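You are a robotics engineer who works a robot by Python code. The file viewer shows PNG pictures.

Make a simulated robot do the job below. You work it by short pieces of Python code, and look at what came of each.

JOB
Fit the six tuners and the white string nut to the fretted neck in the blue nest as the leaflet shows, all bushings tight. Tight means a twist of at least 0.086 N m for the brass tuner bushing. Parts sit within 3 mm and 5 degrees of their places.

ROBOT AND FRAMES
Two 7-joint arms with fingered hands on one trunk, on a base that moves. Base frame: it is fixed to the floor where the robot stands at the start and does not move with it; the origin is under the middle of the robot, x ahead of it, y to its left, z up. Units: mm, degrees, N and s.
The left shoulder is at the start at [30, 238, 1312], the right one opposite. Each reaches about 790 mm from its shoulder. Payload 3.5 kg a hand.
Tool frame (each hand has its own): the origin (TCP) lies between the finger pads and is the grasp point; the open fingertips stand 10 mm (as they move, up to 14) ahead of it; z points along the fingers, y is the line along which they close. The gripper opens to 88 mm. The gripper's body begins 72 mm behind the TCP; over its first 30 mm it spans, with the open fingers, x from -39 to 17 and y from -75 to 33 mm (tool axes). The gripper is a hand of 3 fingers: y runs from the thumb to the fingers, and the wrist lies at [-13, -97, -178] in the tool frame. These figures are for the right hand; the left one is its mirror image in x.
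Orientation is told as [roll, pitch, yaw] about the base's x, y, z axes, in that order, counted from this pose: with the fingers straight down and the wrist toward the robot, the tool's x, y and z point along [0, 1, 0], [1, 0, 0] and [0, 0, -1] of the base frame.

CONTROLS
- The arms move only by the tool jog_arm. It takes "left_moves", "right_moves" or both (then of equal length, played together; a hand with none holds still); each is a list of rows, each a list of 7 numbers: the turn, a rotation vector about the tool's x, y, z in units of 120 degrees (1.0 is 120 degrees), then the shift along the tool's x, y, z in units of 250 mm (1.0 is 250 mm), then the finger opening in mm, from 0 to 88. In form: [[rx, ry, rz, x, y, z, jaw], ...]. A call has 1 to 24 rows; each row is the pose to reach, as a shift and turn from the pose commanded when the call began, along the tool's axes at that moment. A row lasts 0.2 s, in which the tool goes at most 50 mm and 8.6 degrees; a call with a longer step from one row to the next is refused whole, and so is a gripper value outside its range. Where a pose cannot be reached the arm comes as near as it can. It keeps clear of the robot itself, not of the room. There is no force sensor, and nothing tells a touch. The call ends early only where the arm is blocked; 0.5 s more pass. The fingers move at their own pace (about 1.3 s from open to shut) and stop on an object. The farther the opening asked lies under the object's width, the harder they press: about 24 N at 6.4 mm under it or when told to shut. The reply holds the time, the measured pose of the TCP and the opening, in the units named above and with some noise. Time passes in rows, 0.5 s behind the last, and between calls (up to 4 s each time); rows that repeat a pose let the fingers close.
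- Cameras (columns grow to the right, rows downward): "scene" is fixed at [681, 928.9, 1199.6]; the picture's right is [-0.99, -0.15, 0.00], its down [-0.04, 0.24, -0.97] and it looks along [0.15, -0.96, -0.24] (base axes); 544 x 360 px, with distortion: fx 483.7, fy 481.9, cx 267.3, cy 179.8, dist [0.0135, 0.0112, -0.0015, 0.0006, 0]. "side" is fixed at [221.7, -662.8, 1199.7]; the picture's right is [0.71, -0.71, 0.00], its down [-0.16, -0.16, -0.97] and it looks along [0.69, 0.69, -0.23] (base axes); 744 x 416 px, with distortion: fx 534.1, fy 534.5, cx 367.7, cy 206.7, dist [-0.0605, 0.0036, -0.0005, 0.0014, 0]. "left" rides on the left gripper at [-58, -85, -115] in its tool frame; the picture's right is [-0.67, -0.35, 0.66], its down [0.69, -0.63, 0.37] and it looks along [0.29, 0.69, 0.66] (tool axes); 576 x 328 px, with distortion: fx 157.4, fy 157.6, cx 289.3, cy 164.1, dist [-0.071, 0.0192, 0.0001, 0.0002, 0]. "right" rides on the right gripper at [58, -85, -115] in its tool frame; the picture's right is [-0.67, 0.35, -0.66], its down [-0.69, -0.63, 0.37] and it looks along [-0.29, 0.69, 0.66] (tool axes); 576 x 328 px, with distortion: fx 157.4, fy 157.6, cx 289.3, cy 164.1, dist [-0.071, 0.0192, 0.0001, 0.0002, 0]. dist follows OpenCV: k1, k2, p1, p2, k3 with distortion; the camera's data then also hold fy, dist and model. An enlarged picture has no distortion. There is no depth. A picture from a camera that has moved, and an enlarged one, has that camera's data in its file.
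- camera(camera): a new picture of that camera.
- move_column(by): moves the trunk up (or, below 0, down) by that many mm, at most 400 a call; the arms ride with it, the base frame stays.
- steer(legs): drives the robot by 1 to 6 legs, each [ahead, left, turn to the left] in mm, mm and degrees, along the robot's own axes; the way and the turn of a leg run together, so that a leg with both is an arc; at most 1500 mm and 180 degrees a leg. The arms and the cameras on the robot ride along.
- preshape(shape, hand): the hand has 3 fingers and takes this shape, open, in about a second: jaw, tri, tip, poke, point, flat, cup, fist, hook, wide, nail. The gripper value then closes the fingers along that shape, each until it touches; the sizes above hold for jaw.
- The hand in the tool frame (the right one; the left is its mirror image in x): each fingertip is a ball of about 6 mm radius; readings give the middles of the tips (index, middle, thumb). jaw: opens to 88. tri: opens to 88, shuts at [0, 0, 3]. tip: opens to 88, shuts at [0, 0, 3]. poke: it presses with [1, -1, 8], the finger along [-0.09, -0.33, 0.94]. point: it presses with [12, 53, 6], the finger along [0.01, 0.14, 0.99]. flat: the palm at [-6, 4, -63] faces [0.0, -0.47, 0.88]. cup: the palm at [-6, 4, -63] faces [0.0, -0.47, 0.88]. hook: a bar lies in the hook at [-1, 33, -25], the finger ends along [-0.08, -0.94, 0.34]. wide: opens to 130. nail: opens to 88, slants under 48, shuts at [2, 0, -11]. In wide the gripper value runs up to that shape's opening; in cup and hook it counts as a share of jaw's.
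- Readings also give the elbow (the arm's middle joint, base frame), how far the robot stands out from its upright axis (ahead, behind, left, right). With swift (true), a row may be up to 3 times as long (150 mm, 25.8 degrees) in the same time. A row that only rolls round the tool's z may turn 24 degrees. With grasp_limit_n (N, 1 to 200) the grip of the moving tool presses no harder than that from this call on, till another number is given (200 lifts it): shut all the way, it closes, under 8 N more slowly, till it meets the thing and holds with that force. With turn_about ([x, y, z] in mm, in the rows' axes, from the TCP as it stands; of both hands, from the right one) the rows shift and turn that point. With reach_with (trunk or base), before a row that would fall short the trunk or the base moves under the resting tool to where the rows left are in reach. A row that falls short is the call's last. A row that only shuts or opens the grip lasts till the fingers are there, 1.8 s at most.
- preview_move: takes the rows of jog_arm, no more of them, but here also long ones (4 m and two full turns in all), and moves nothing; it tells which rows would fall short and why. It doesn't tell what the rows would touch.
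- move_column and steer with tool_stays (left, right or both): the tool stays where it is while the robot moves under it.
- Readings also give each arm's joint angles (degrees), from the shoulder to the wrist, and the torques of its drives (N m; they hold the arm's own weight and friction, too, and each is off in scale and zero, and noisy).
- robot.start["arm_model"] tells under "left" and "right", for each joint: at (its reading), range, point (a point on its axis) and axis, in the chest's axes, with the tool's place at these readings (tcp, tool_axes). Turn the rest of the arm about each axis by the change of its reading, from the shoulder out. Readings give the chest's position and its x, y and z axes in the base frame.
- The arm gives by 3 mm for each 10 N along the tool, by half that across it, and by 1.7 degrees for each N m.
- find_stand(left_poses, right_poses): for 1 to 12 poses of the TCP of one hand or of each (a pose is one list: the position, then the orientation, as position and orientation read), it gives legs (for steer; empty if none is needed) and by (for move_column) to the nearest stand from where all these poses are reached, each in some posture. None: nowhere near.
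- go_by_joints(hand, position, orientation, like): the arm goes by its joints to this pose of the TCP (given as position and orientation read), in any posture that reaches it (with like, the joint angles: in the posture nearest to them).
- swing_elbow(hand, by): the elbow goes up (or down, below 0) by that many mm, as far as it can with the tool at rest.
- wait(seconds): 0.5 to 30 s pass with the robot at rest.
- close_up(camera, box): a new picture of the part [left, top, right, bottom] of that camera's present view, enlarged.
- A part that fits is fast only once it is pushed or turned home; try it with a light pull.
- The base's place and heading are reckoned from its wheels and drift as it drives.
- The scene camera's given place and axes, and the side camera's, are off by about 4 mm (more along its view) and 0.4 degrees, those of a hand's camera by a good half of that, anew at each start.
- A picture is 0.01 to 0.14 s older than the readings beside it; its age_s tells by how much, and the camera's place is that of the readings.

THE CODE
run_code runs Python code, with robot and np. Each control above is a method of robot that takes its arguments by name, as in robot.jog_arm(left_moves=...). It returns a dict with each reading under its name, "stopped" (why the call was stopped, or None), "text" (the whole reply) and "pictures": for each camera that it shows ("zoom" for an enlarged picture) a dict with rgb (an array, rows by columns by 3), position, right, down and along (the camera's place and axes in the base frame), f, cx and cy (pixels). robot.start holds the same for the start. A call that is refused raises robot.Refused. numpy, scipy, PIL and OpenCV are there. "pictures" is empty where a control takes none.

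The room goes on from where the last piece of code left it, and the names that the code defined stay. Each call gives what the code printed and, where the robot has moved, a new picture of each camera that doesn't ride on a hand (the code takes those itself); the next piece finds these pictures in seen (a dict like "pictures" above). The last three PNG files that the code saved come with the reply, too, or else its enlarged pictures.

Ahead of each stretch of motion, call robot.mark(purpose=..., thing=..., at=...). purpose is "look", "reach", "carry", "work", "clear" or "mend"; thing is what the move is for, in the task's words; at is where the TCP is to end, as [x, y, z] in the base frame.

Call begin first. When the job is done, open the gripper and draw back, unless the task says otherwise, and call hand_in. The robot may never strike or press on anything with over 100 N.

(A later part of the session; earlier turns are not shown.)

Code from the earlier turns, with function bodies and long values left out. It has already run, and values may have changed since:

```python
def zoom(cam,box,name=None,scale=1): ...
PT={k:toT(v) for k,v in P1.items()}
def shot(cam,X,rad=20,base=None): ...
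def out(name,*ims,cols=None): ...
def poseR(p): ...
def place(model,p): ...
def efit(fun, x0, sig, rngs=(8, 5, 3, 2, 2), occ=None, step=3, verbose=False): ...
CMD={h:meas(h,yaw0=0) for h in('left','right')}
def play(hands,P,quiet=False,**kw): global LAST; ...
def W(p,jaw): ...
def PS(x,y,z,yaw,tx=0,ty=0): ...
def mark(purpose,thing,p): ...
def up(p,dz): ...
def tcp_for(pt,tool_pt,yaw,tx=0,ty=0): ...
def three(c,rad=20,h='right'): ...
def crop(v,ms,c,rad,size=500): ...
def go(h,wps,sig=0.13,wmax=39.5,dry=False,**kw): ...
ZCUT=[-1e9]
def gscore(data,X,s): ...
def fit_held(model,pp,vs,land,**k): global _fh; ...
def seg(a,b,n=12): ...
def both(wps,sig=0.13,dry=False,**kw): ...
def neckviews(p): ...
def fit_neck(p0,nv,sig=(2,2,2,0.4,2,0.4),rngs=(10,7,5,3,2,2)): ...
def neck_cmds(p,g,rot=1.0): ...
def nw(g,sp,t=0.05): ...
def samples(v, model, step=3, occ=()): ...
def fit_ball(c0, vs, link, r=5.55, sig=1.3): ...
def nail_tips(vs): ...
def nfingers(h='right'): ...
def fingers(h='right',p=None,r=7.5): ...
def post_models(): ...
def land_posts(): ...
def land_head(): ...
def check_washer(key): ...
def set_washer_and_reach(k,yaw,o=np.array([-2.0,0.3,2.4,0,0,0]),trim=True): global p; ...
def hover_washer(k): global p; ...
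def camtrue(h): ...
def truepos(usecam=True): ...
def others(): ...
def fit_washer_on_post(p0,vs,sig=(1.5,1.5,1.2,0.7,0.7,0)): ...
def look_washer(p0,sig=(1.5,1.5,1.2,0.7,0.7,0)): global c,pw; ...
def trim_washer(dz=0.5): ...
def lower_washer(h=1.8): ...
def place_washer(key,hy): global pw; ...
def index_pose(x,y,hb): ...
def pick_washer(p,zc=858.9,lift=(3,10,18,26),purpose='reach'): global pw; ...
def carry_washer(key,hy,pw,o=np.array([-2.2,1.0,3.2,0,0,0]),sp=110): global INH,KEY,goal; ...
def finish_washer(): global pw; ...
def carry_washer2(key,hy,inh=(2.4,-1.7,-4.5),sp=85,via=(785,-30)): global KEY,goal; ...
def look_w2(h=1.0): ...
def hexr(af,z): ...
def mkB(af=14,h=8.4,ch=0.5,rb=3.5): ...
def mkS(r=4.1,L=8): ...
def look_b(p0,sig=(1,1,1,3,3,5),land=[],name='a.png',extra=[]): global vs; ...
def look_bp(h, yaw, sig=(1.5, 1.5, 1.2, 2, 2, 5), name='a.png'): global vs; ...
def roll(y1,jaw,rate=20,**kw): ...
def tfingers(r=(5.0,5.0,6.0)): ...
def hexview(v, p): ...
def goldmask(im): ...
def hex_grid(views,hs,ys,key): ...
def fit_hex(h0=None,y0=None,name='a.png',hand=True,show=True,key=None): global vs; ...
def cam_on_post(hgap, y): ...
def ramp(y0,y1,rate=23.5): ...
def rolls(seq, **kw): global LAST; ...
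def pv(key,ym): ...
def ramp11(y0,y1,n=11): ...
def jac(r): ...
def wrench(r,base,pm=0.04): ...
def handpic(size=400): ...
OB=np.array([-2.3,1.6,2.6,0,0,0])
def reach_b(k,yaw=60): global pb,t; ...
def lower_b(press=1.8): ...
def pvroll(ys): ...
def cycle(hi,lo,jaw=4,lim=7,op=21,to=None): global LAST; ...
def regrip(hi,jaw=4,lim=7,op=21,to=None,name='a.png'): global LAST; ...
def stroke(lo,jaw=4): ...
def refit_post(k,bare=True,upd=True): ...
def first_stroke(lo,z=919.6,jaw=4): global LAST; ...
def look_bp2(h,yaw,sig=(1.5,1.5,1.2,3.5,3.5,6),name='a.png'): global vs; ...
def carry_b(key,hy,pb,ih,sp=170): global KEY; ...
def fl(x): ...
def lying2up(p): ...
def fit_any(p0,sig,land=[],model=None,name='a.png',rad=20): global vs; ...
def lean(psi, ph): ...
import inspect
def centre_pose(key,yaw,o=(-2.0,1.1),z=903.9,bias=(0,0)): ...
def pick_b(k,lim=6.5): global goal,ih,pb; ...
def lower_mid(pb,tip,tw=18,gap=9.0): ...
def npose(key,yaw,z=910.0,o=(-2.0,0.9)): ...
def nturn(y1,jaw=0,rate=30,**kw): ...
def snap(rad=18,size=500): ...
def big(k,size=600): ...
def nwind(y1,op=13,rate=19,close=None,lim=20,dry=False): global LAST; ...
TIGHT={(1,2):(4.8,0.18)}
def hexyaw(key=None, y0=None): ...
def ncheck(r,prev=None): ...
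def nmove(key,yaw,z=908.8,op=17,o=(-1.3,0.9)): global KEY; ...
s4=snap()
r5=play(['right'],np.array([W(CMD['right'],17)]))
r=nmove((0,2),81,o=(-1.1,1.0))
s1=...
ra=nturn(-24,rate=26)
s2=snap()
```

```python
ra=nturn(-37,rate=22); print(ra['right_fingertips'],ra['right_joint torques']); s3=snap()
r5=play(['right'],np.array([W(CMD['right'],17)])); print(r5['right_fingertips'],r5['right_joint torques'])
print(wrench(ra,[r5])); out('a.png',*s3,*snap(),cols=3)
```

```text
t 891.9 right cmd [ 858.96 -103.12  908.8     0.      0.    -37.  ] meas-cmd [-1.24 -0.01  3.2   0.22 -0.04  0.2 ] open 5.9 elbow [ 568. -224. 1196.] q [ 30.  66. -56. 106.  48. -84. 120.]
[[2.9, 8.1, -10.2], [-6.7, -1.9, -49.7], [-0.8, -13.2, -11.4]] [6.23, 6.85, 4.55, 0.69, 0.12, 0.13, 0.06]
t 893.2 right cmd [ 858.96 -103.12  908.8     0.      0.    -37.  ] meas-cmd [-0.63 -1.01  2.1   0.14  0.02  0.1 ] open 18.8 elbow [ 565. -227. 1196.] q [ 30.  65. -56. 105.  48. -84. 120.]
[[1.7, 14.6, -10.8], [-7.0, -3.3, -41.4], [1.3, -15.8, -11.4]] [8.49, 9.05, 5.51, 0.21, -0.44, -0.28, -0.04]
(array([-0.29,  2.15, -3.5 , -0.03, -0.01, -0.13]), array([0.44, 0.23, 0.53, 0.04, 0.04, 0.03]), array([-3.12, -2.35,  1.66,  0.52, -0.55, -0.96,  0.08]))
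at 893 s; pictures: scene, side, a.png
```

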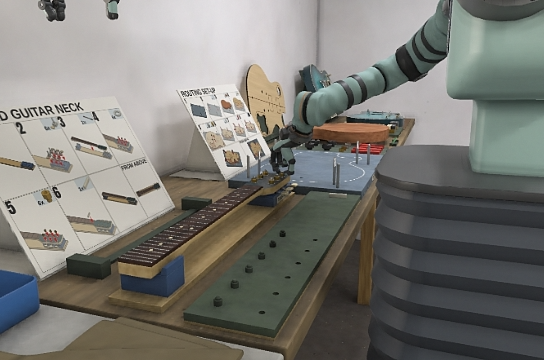

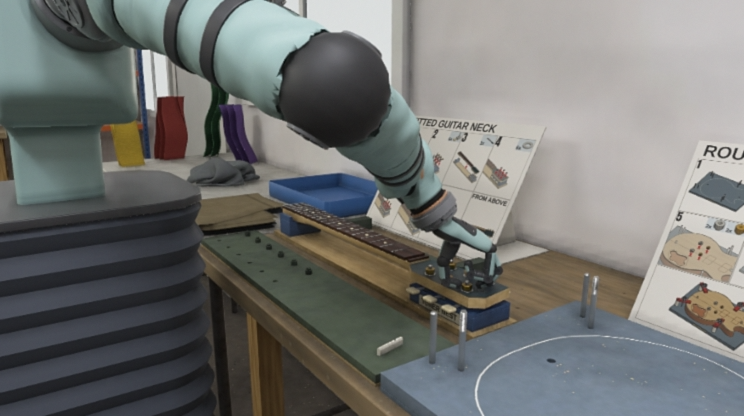

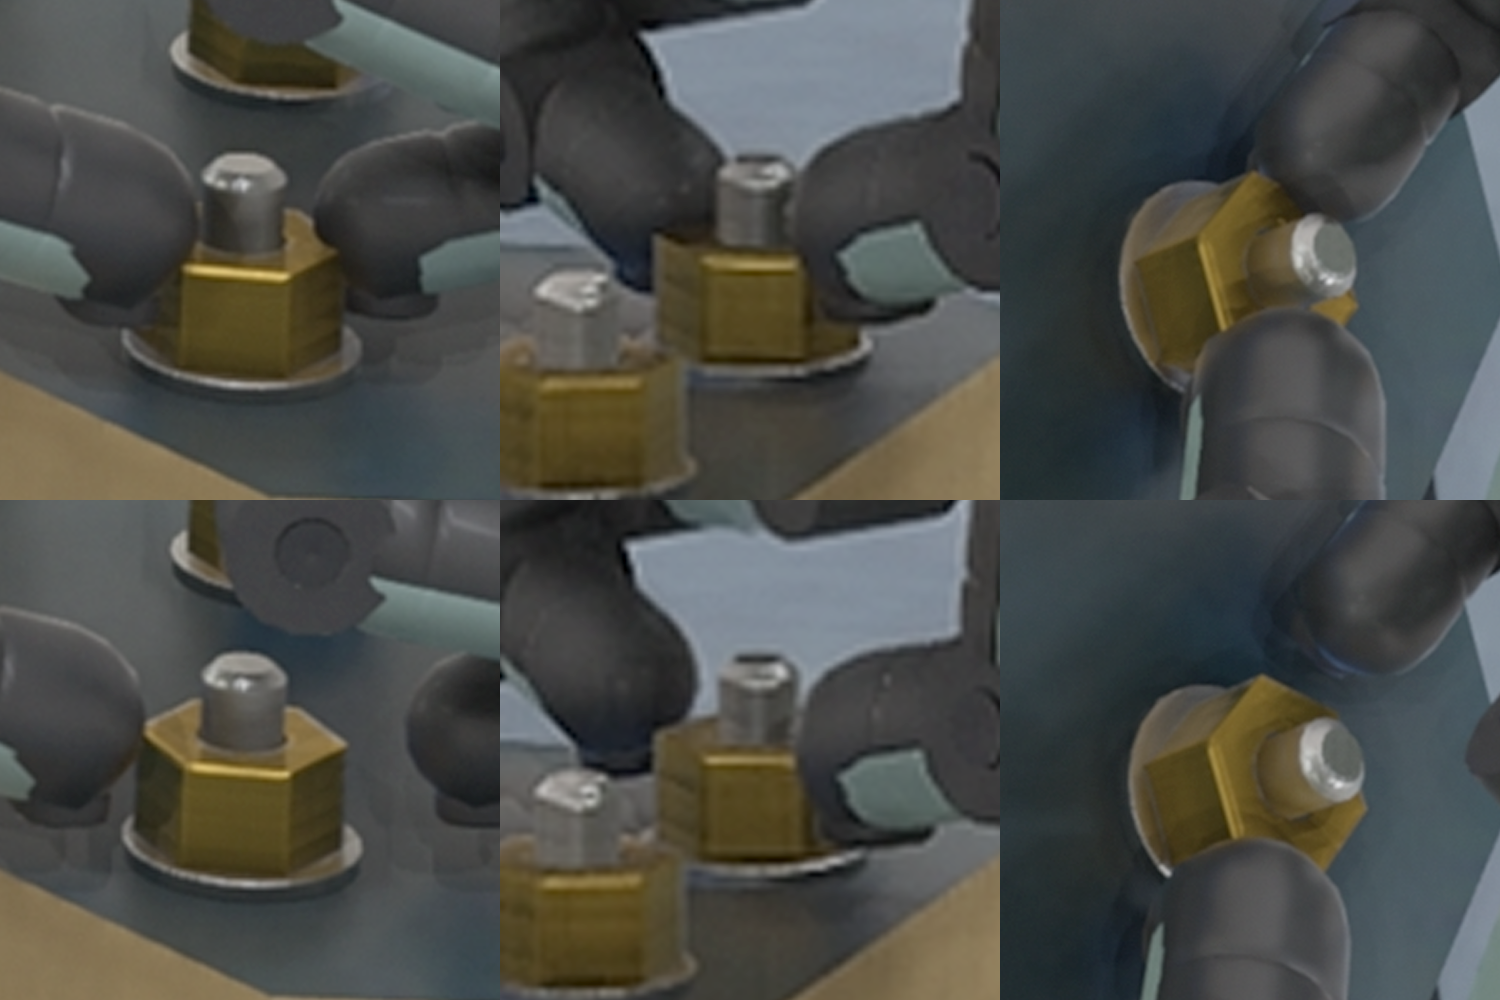

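```python
rb=nwind(-13,op=17,close=0,lim=22); s0=snap()
ra=nturn(-43,rate=24); print(ra['right_fingertips'],ra['right_joint torques']); s1=snap()
r5=play(['right'],np.array([W(CMD['right'],18)])); print(r5['right_fingertips'],r5['right_joint torques'])
print(wrench(ra,[r5])); out('a.png',*s0,*s1,*snap(),cols=3)
```

```text
t 895.5 [ 860.21 -102.79  908.8     0.      0.    -13.  ] off [-0.73 -0.51  4.2   0.12  0.07 -0.3 ] open 6.7 [[3.1, 7.8, -10.1], [-7.2, -2.5, -44.0], [2.1, -13.0, -11.2]] [7.96, 9.68, 5.36, 0.25, -0.19, -0.13, -0.06]
t 897.4 right cmd [ 858.63 -103.12  908.8     0.      0.    -43.  ] meas-cmd [-0.18  1.46  3.4   0.14  0.01  0.3 ] open 5.6 elbow [ 572. -223. 1187.] q [ 31.  64. -56. 105.  50. -90. 126.]
[[4.3, 7.7, -9.3], [-6.8, -2.2, -48.6], [-1.7, -13.7, -11.6]] [3.92, 9.51, 3.48, -0.43, 0.53, -0.96, -0.11]
t 898.8 right cmd [ 858.63 -103.12  908.8     0.      0.    -43.  ] meas-cmd [-1.01 -0.03  0.8   0.21  0.08 -0.  ] open 19.2 elbow [ 572. -223. 1187.] q [ 31.  64. -56. 105.  50. -90. 126.]
[[1.8, 15.0, -10.6], [-7.2, -2.6, -41.0], [1.3, -15.7, -10.6]] [8.06, 9.08, 5.7, 0.79, -0.39, -0.38, -0.03]
(array([-5.52, -2.36, -3.05, -0.01,  0.03, -0.2 ]), array([0.43, 0.24, 0.52, 0.04, 0.04, 0.03]), array([-0.48, -1.99,  2.02, -1.18,  0.66, -0.69, -0.25]))
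at 899 s; pictures: scene, side, a.png
```

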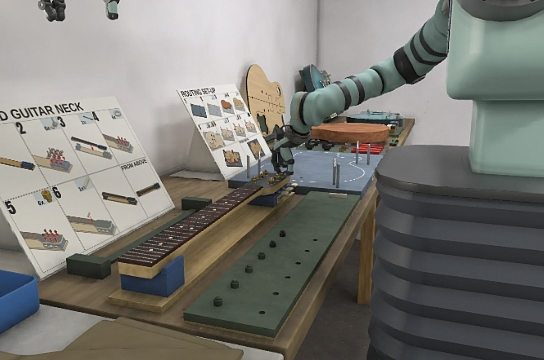

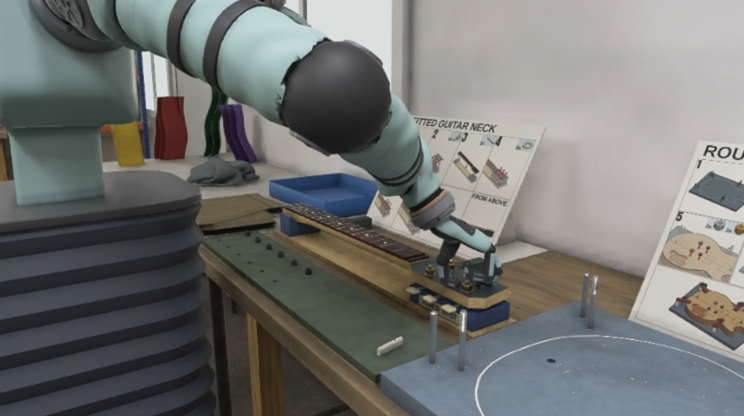

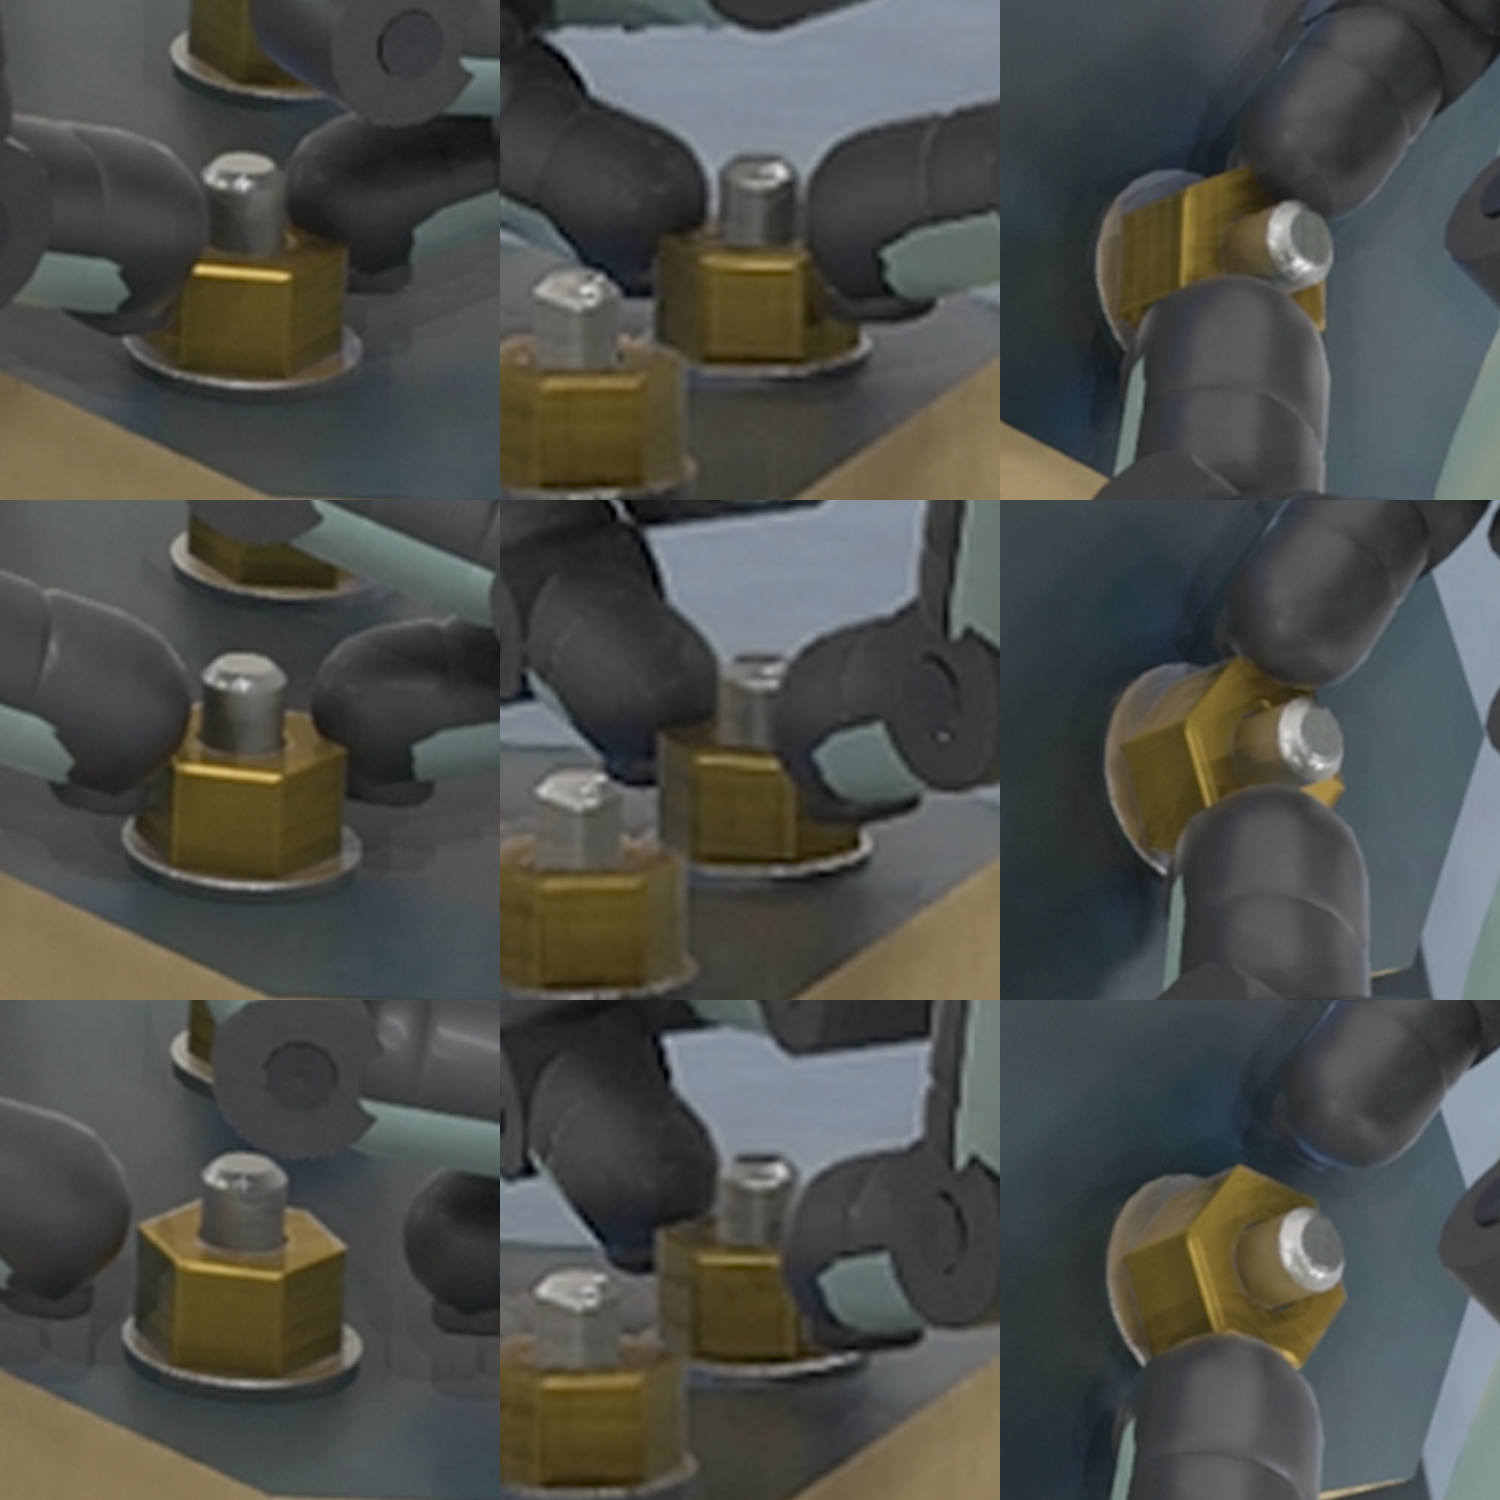

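```python
TIGHT[(0,2)]=(39,0.2)
cn=(np.array(PT['nutA'][:3])+np.array(PT['nutB'][:3]))/2; print(PT['nutA'],PT['nutB'],cn)
vn=[shot('side',cn-[0,0,5],28),shot('scene',cn-[0,0,5],28)]
out('a.png',*[crop(v,[],cn-[0,0,5],28,800) for v in vn])
z1=zoom('scene',[45,180,125,250]); z2=zoom('scene',[95,160,175,230])
out('b.png',z1['rgb'],z2['rgb'])
cs=np.array([880,44,918.]); out('c.png',*[crop(shot(cam,cs,32),[],cs,32,800) for cam in('side','scene')])
```

```text
[ 693.3  -113.47  877.42] [ 735.37 -105.35  877.44] [ 714.34 -109.41  877.43]
at 899 s; pictures: a.png, b.png, c.png
```

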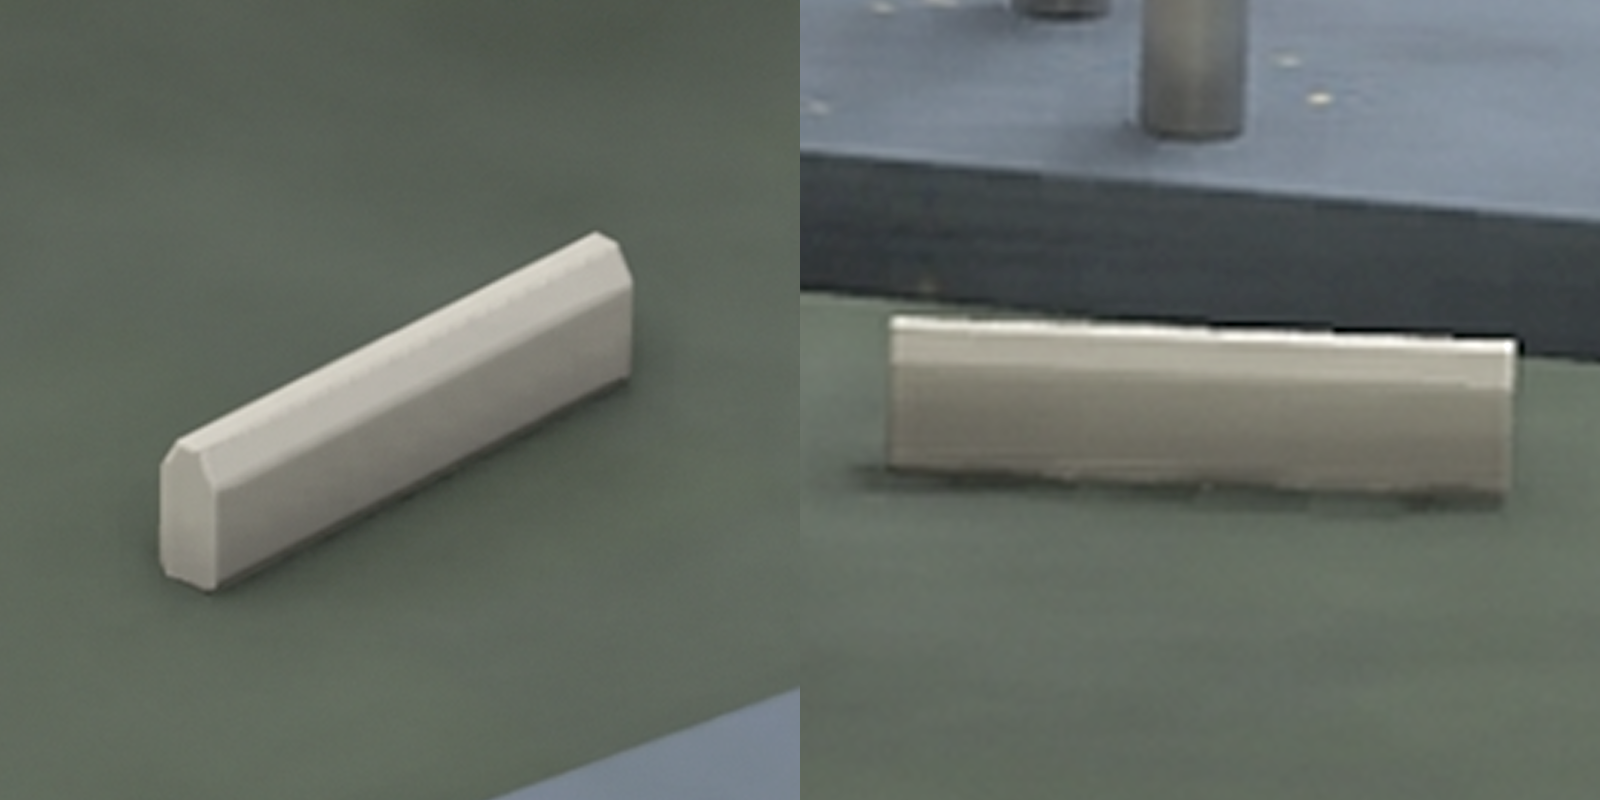

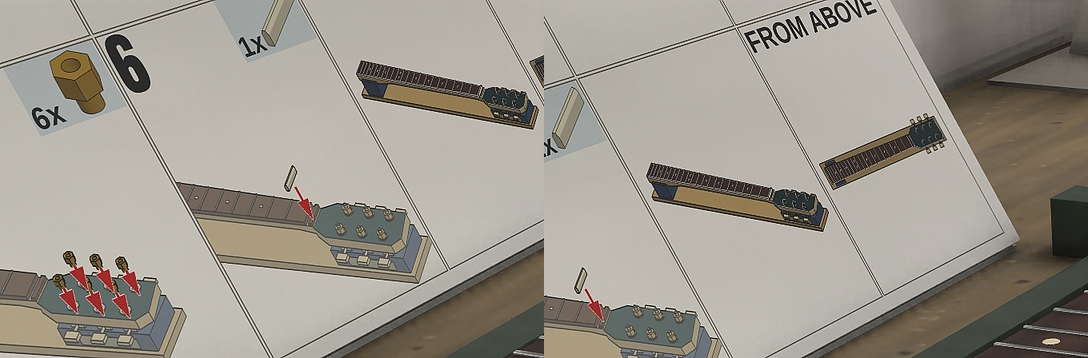

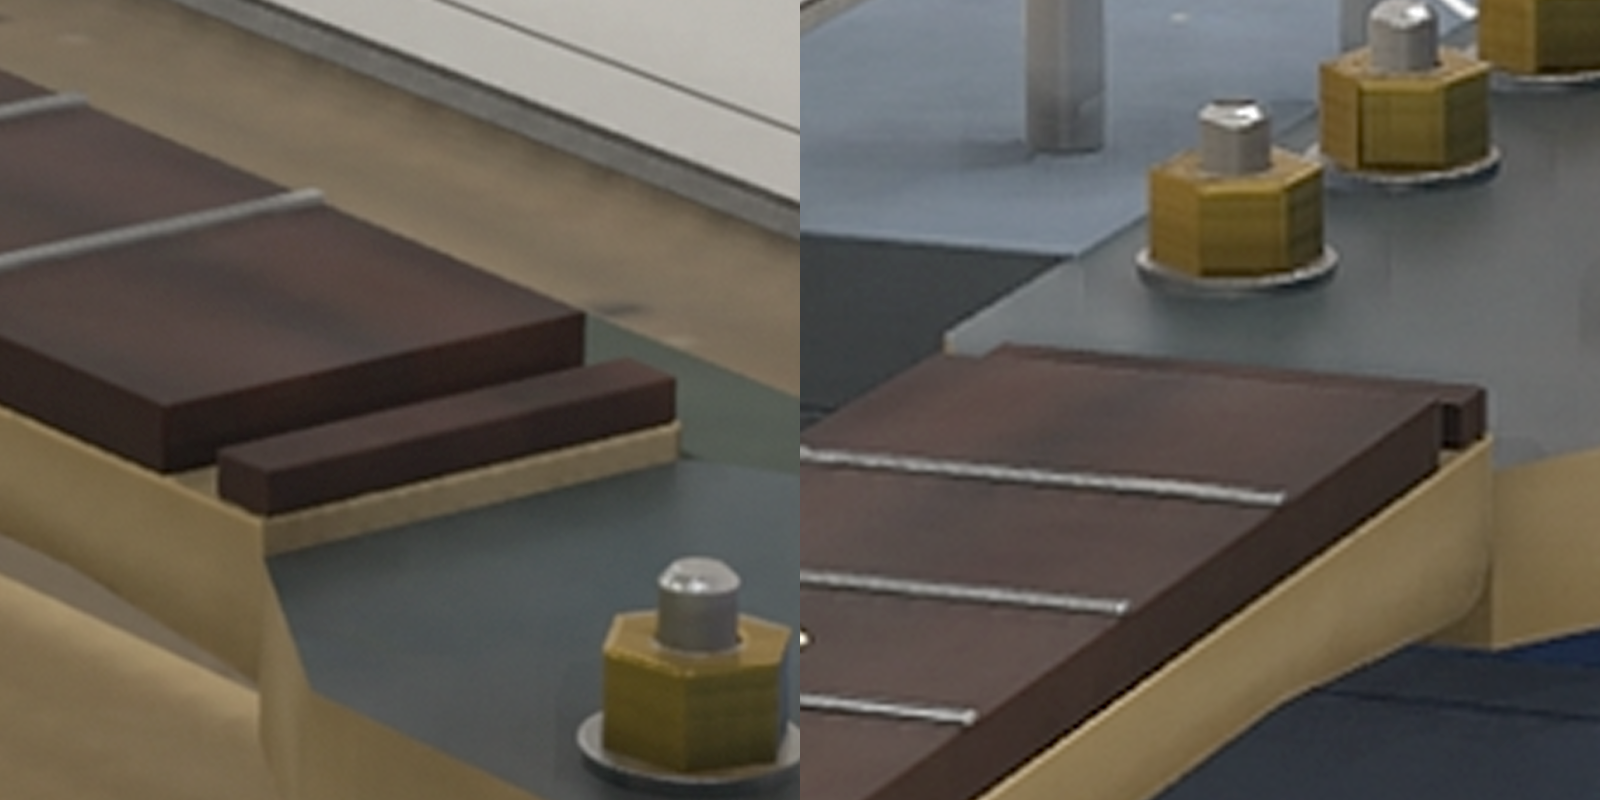

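```python
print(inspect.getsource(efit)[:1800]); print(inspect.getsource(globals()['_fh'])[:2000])
def mkN(L=43,w=6,h=11,hs=8,wt=2.6,cb=0.7):
    pr=[(-w/2+cb,0),(w/2-cb,0),(w/2,cb),(w/2,hs),(wt/2,h),(-wt/2,h),(-w/2,hs),(-w/2,cb)]
    return [('h',np.array([[s*L/2,y,z] for s in(-1,1) for y,z in pr]))],pr
def nview(v,p,d=(43,6,11,8,2.6)):
    m,pr=mkN(*d); L,w,h,hs,wt=d; e=poseR(p).T@(v.o-p[:3]); sy=np.sign(e[1]); sx=np.sign(e[0])
    m=m+[('l',np.array([[-L/2+1,sy*w/2,hs],[L/2-1,sy*w/2,hs]]))]
    if abs(e[0])>0.3*np.linalg.norm(e[:2]): m=m+[('l',np.array([[sx*L/2,sy*w/2,1],[sx*L/2,sy*w/2,hs]]))]
    return m
ZCUT[0]=867.6
x0=np.r_[714.34,-109.41,866.6,0,0,11,43,6,11,8,2.6]
f=lambda x:[(v,place(nview(v,x[:6],x[6:]),x[:6])) for v in vn]
x=efit(f,x0,[1,1,0.05,0,0,2,1,0.5,0.6,0.6,0.6],(8,5,3,2,2)); print(x.round(2),efit.sd.round(2),efit.inl); ZCUT[0]=-1e9
PN=x[:6].copy(); ND=x[6:].copy()
out('a.png',*[crop(v,[m],cn-[0,0,5],28,800) for v,m in f(x)])
```

```text
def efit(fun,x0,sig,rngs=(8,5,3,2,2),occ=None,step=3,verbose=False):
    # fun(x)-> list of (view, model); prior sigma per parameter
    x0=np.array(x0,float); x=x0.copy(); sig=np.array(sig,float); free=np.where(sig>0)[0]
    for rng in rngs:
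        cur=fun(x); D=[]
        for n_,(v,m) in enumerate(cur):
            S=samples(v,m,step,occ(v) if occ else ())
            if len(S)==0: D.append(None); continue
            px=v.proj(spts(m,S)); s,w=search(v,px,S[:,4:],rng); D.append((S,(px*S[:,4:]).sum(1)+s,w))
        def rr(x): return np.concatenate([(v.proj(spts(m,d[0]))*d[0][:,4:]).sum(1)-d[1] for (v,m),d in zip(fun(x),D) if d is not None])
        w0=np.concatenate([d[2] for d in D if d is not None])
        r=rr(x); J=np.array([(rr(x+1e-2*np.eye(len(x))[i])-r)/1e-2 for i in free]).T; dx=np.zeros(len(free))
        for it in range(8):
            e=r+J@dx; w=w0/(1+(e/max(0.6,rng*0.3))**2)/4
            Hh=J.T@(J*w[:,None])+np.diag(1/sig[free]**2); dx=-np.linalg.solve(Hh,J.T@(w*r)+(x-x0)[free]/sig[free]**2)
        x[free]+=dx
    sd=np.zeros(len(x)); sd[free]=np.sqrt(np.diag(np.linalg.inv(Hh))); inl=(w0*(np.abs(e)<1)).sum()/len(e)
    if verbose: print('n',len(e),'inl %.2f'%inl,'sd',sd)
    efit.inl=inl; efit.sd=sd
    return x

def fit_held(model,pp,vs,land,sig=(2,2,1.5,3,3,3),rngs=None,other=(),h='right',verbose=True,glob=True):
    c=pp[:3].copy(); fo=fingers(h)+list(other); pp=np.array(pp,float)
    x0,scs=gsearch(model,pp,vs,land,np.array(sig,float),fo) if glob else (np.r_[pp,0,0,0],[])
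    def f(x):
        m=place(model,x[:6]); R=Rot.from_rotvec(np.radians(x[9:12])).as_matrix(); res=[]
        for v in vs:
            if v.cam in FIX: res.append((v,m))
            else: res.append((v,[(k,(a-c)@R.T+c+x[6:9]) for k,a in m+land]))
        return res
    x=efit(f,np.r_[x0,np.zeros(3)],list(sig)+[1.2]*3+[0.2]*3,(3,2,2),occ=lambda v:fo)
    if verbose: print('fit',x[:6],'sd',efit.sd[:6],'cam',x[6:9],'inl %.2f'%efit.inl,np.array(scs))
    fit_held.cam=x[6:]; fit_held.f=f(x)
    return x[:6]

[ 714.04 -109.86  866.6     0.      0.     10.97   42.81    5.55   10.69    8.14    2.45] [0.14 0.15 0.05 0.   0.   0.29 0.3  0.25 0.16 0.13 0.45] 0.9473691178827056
at 899 s; pictures: a.png
```

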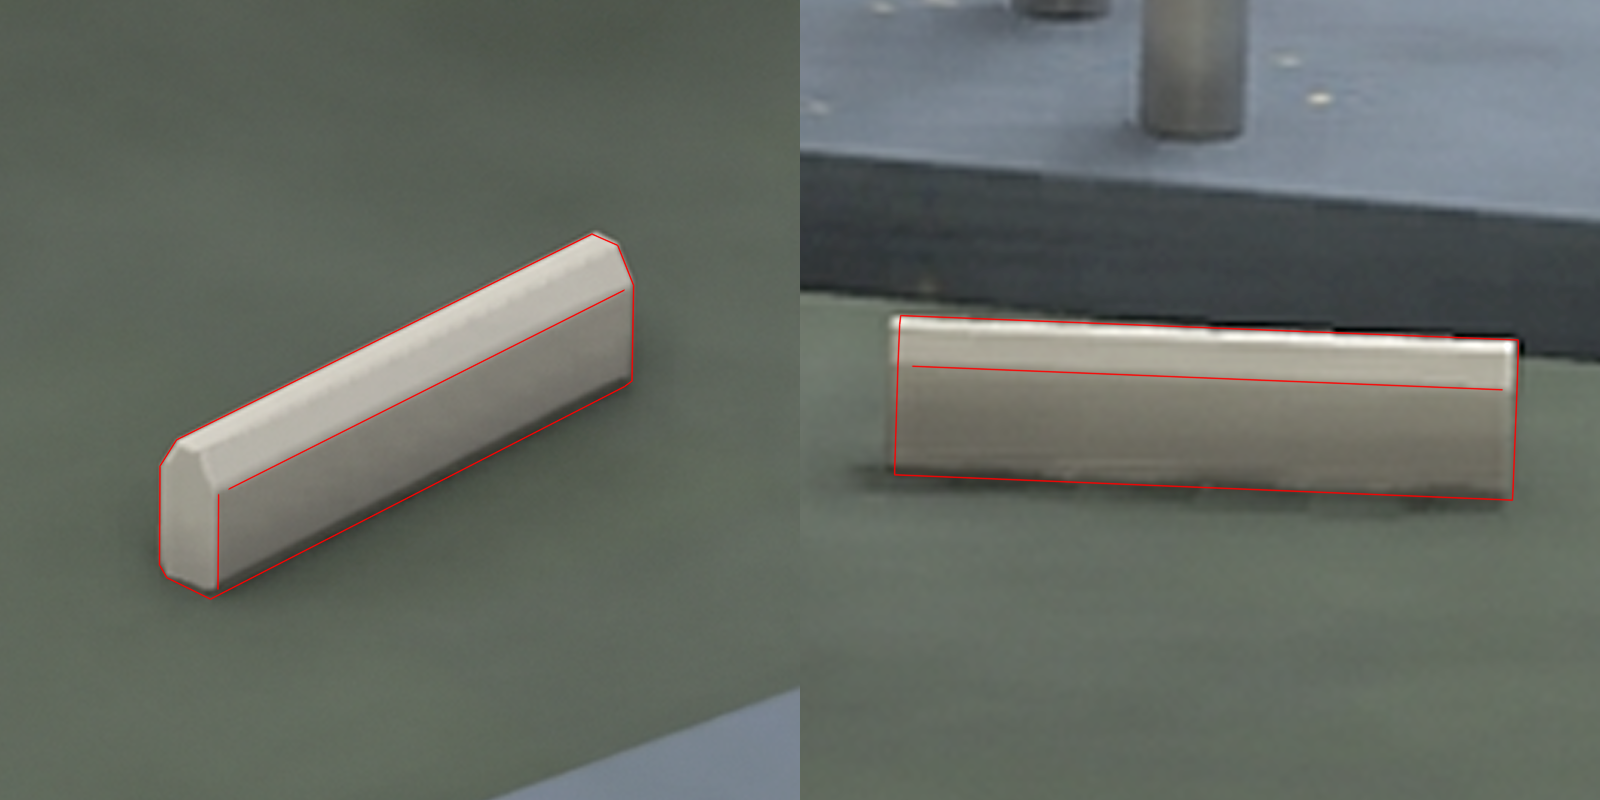

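```python
vsl=[shot('side',cs,32),shot('scene',cs,32)]
def slotm(x,cam):
    X,Y,zf,wd,sw,lw,zl,z0,yaw=x  # Y: slot centre
    a,b=-wd/2,wd/2; yf=sw/2; yl=-sw/2; y2=yl-lw; L=lambda p,q:('l',np.array([p,q],float)); e=0.6
    if cam=='side':
        m=[L([a+e,yf,zf],[b-e,yf,zf]),L([a,yf+e,zf],[a-0.15,yf+25,zf]),L([b,yf+e,zf],[b+0.15,yf+25,zf]),L([a,yf,z0+e],[a,yf,zf-e]),L([b,yf,zf-3.5],[b,yf,zf-e]),
           L([a+e,yl,zl],[b-6,yl,zl]),L([a+e,y2,zl],[b-e,y2,zl]),L([a,yl,z0+e],[a,yl,zl-e]),L([b,y2,z0+e],[b,y2,zl-e]),L([a+e,y2,z0],[b-e,y2,z0]),L([a,yf+e,z0],[a-0.15,yf+18,z0]),L([b,yl-e,zl],[b,y2+e,zl]),L([a,yl-e,z0],[a,y2+e,z0])]
    elif cam=='scene':
        m=[L([a+e,y2,zl],[b-e,y2,zl]),L([a,yf+e,zf],[a-0.15,yf+40,zf]),L([b,yf+e,zf],[b+0.15,yf+30,zf]),L([a,yf,z0+e],[a,yf,zf-e]),L([a,y2,z0+e],[a,y2,zl-e]),L([a,yf+e,z0],[a-0.15,yf+40,z0])]
    else:
        m=[L([a+e,yf,zf],[b-e,yf,zf]),L([a,yf+e,zf],[a-0.15,yf+25,zf]),L([b,yf+e,zf],[b+0.15,yf+25,zf]),L([a+e,y2,zl],[b-e,y2,zl]),L([a+e,yl,zl],[b-e,yl,zl])]
    return place(m,PS(X,Y,0,yaw))
xs0=np.array([880,43.8,920.8,43,6.3,6,918.8,915,0])
f=lambda x:[(v,slotm(x,v.cam)) for v in vsl]
SL=efit(f,xs0,[1,1.5,0.6,1,0.7,0.7,0.6,0.6,0.3],(8,5,3,2,2),step=2); print(SL.round(2),efit.sd.round(2),efit.inl)
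out('a.png',*[crop(v,[m],cs,32,900) for v,m in f(SL)])
```

```text
[879.97  43.93 920.77  43.19   5.87   6.47 918.67 914.88  -0.07] [0.2  0.21 0.12 0.23 0.32 0.23 0.08 0.1  0.22] 0.9548868231995806
at 899 s; pictures: a.png
```

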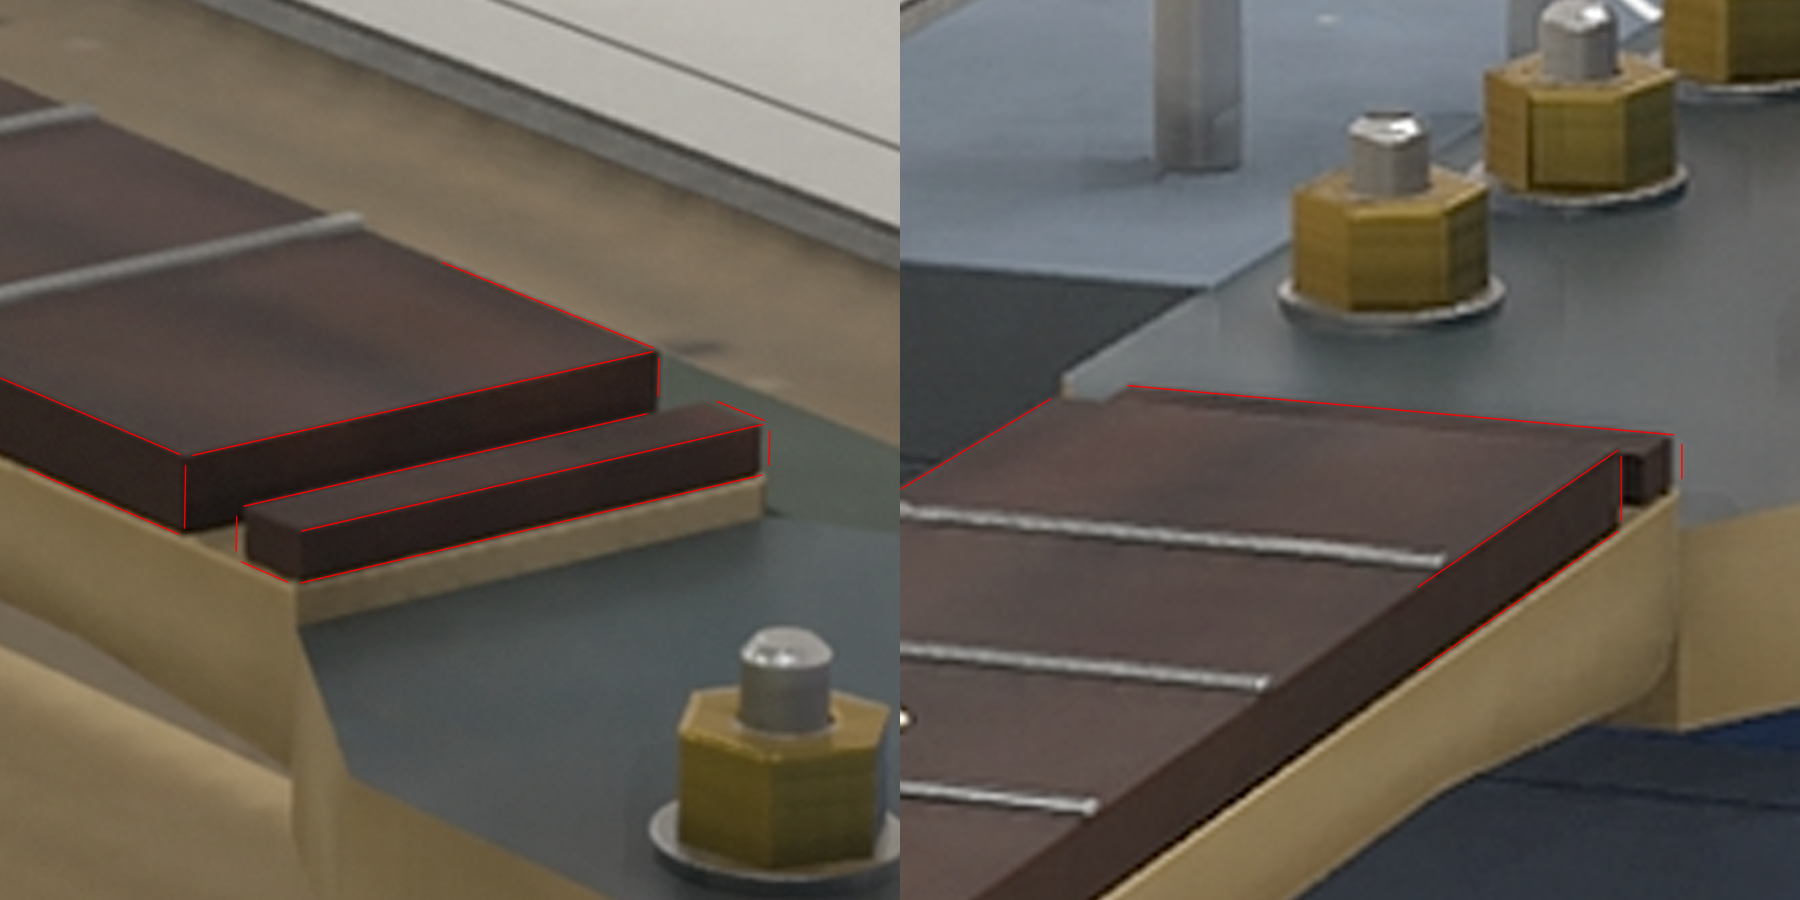

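```python
PN[2]=866.9; ND=np.array([43,5.55,10.45,7.85,2.45]); PN[0]+=0.15
NUT=mkN(*ND)[0]
c0=CMD['right'].copy(); yawN=11.0
g=tcp_for(np.r_[PN[:2],0],[2.0,-1.0,0],yawN); g[:2]-=[-1.8,1.0]; g[2]=865.8
a=up(c0,19); a[5]+=5; m=up(g,0); m[:2]=[755,-110]; m[2]=926; m[5]=yawN-10
wp=[(a,20,45),(m,45,110),(up(g,32),45,90),(up(g,14),45,45)]
tx=go('right',wp,sig=0.14,dry=True); print(tx[:200])
if tx.startswith('every'):
    mark('reach','white string nut',g+OB)
    r=go('right',wp,sig=0.14); print(r['right_fingertips'])
    c=PN[:3]+[0,0,12]; vs=three(c,40)
    pn=fit_held(NUT,PN,vs,[],sig=(0.3,0.3,0.05,0,0,0.4)); t=truepos(); print('true-cmd',t-CMD['right'][:3])
    res=nail_tips(vs); mid=(res[0]+res[1])/2; print('mid-nut',mid-pn[:3])
    out('a.png',*[crop(v,[m_],c,38,620) for v,m_ in fit_held.f])
```

```text
every row is in reach
right fingertips at the last pose, as now bent (base frame): [[698.0, -243.0, 893.0], [680.0, -252.0, 923.0], [667.0, -244.0, 893.0]]
t 901.8 right cmd [ 717.36 -112.64  879.8     0.      0.     11.  ] meas-cmd [-2.01 -0.13  0.4   0.33 -0.14 -0.3 ] open 44.1 elbow [ 465. -272. 1264.] q [  8.  87. -60. 118.   8. -30.  90.]
[[0.5, 27.8, -9.8], [-7.4, -2.6, -40.4], [0.4, -28.3, -11.1]]
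fit [ 714.2  -109.73  866.9     0.     -0.     11.07] sd [0.11 0.1  0.04 0.   0.   0.18] cam [ 0.74 -0.3  -0.14] inl 0.87 [252.9 252.8 252.7 252.7 252.6]
true-cmd by reading [-1.61  0.67  1.11] by camera [-3.23  1.36  2.33]
true-cmd [-2.63  1.18  2.25]
tip 0 [ 742.51 -106.91  891.38] [-0.04  0.26  1.28] 0.36
tip 2 [ 687.9  -117.    892.52] [0.46 0.69 1.31] 0.54
mid-nut [ 1.01 -2.22 25.04]
at 902 s; pictures: scene, side, a.png
```

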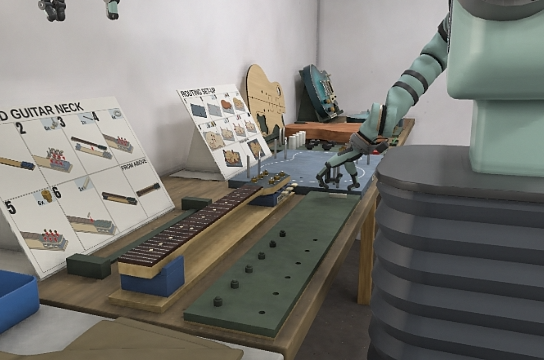

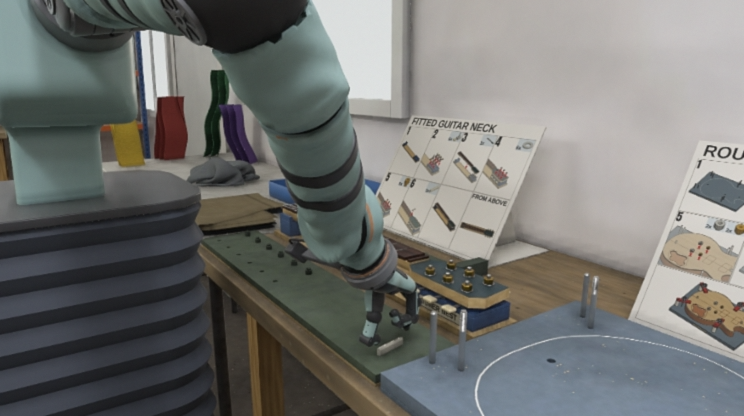

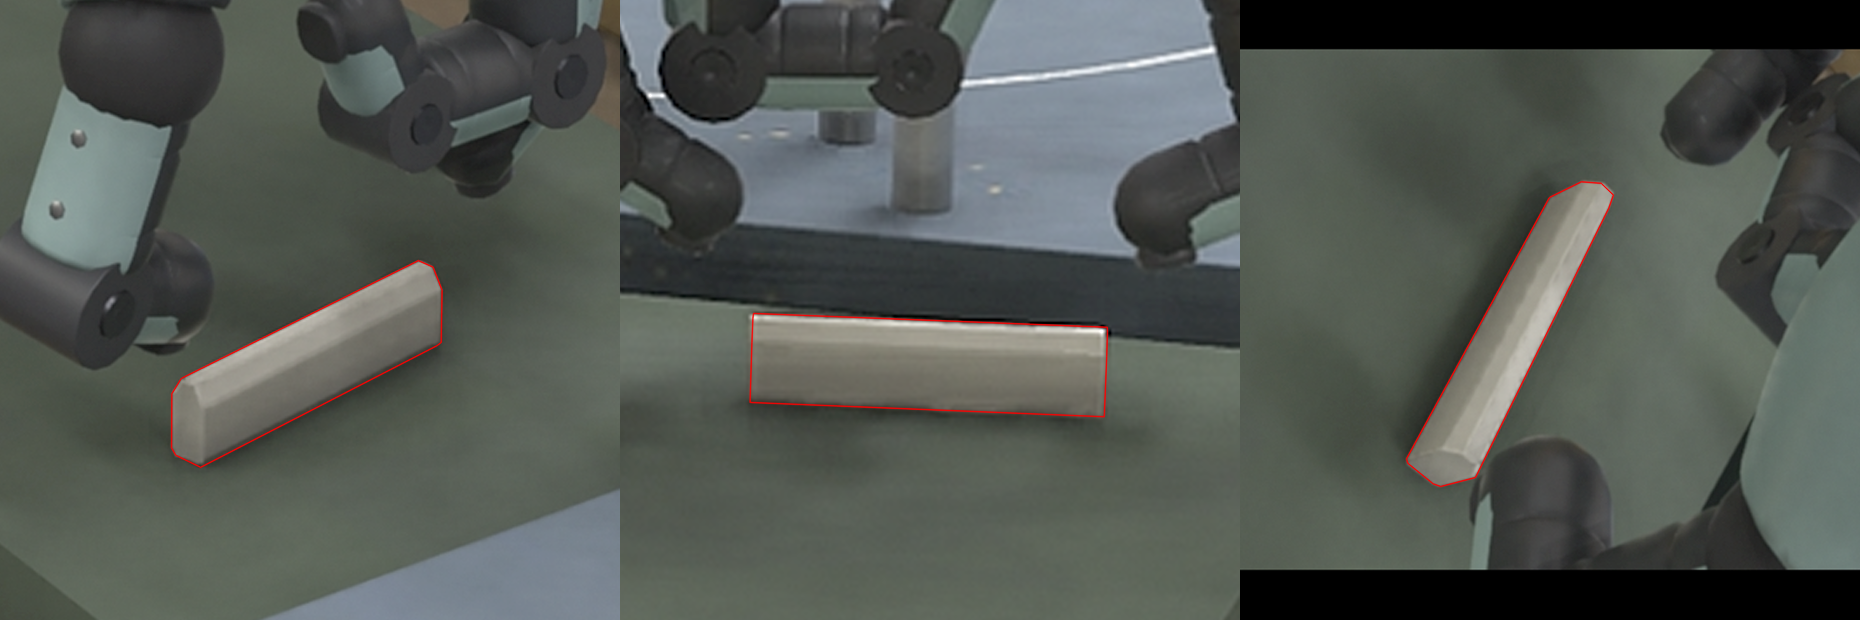

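```python
g=CMD['right'].copy(); g[:2]+=[-0.2,1.2]; g[2]=867.7
r=go('right',[(up(g,6),44,22),(g,43,16)],sig=0.08); print(r['right_fingertips'])
c=PN[:3]+[0,0,8]; vs=three(c,38)
res=nail_tips(vs); mid=(res[0]+res[1])/2; print('mid-nut',mid-pn[:3], 'true',truepos(False))
out('a.png',*[crop(v,[],c,36,620) for v in vs])
```

```text
t 903.1 right cmd [ 717.16 -111.44  867.7     0.      0.     11.  ] meas-cmd [-1.96 -0.04  2.    0.33 -0.14 -0.3 ] open 43.4 elbow [ 468. -271. 1253.] q [  8.  84. -60. 116.   7. -30.  89.]
[[1.7, 26.9, -10.0], [-7.4, -2.6, -40.4], [0.4, -28.3, -11.1]]
tip 0 [ 742.9  -105.13  878.79] [ 1.61 -0.26 -1.01] 0.46
tip 2 [ 688.   -115.57  880.44] [ 0.71  0.83 -0.27] 0.54
mid-nut [ 1.25 -0.62 12.71] true [ 715.22 -110.35  870.6 ]
at 903 s; pictures: scene, side, a.png
```

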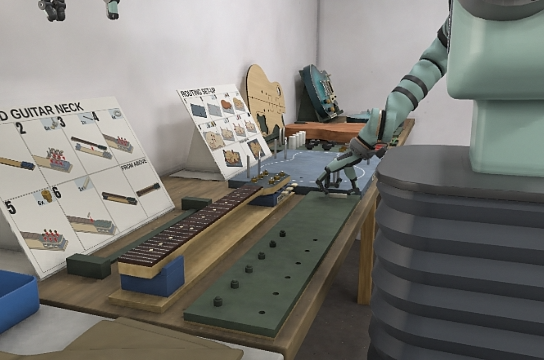

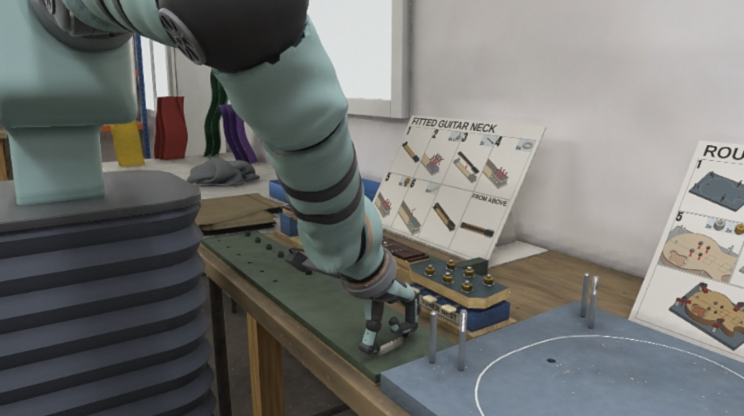

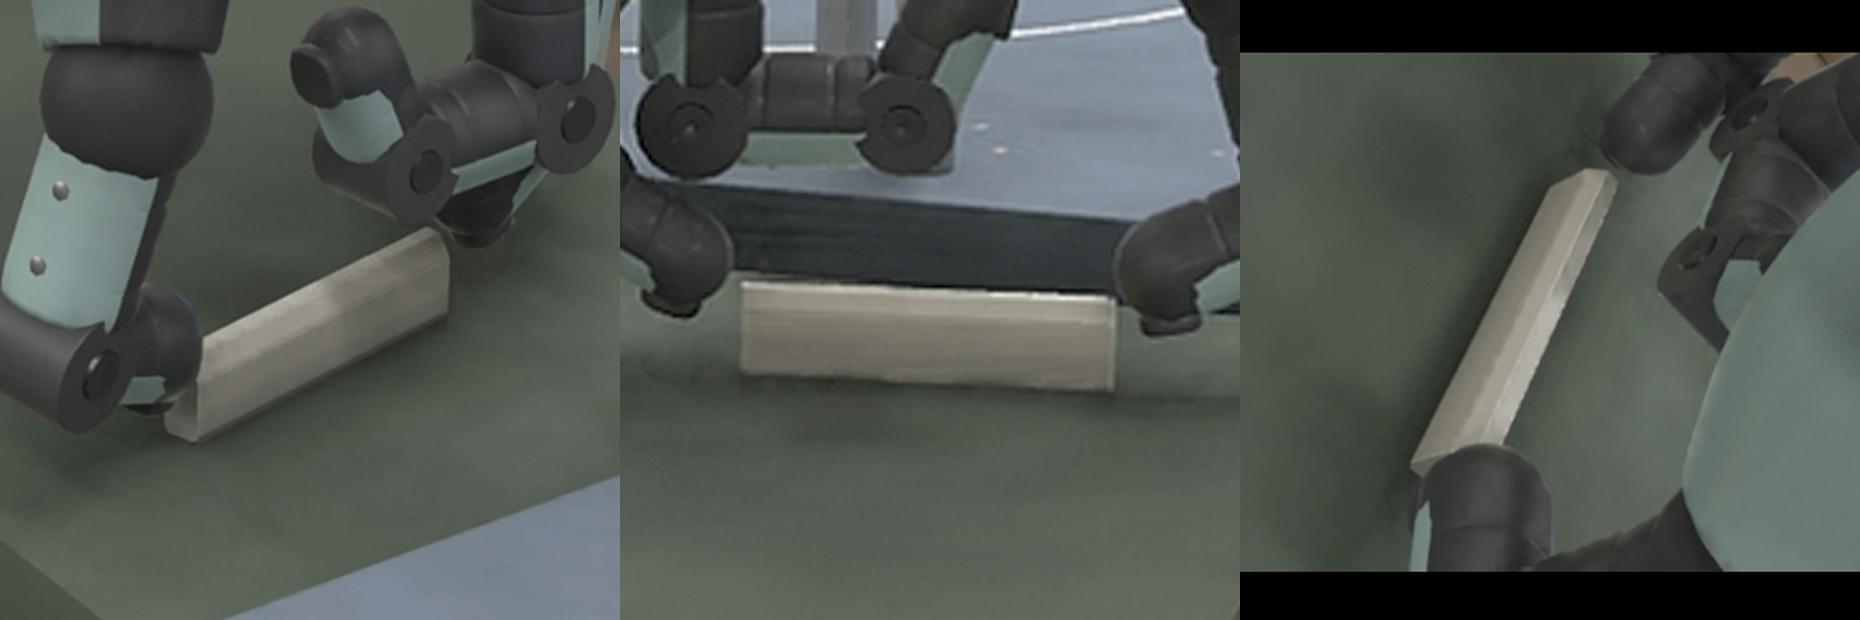

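```python
g=CMD['right'].copy()
r=play(['right'],np.array([W(g,26)]),grasp_limit_n=10); print(r['right_fingertips'])
vs=three(c,38); ZCUT[0]=-1e9
pn=fit_held(NUT,pn,vs,[],sig=(1.5,1,0.5,5,1.5,2),other=nfingers())
out('a.png',*[crop(v,[m_],c,34,620) for v,m_ in fit_held.f])
```

```text
t 904.2 right cmd [ 717.16 -111.44  867.7     0.      0.     11.  ] meas-cmd [-0.94  0.47  2.5   0.25 -0.26 -0.3 ] open 37.5 elbow [ 468. -271. 1253.] q [  8.  84. -60. 117.   7. -30.  89.]
[[1.4, 23.9, -10.9], [-6.9, -2.5, -42.9], [1.2, -26.5, -11.3]]
fit [ 714.85 -109.17  866.81    0.05   -0.01   11.71] sd [0.15 0.16 0.09 0.93 0.31 0.23] cam [ 0.25  0.03 -1.47] inl 0.92 [209.2 209.1 209.1 208.9 208.8]
at 904 s; pictures: scene, side, a.png
```

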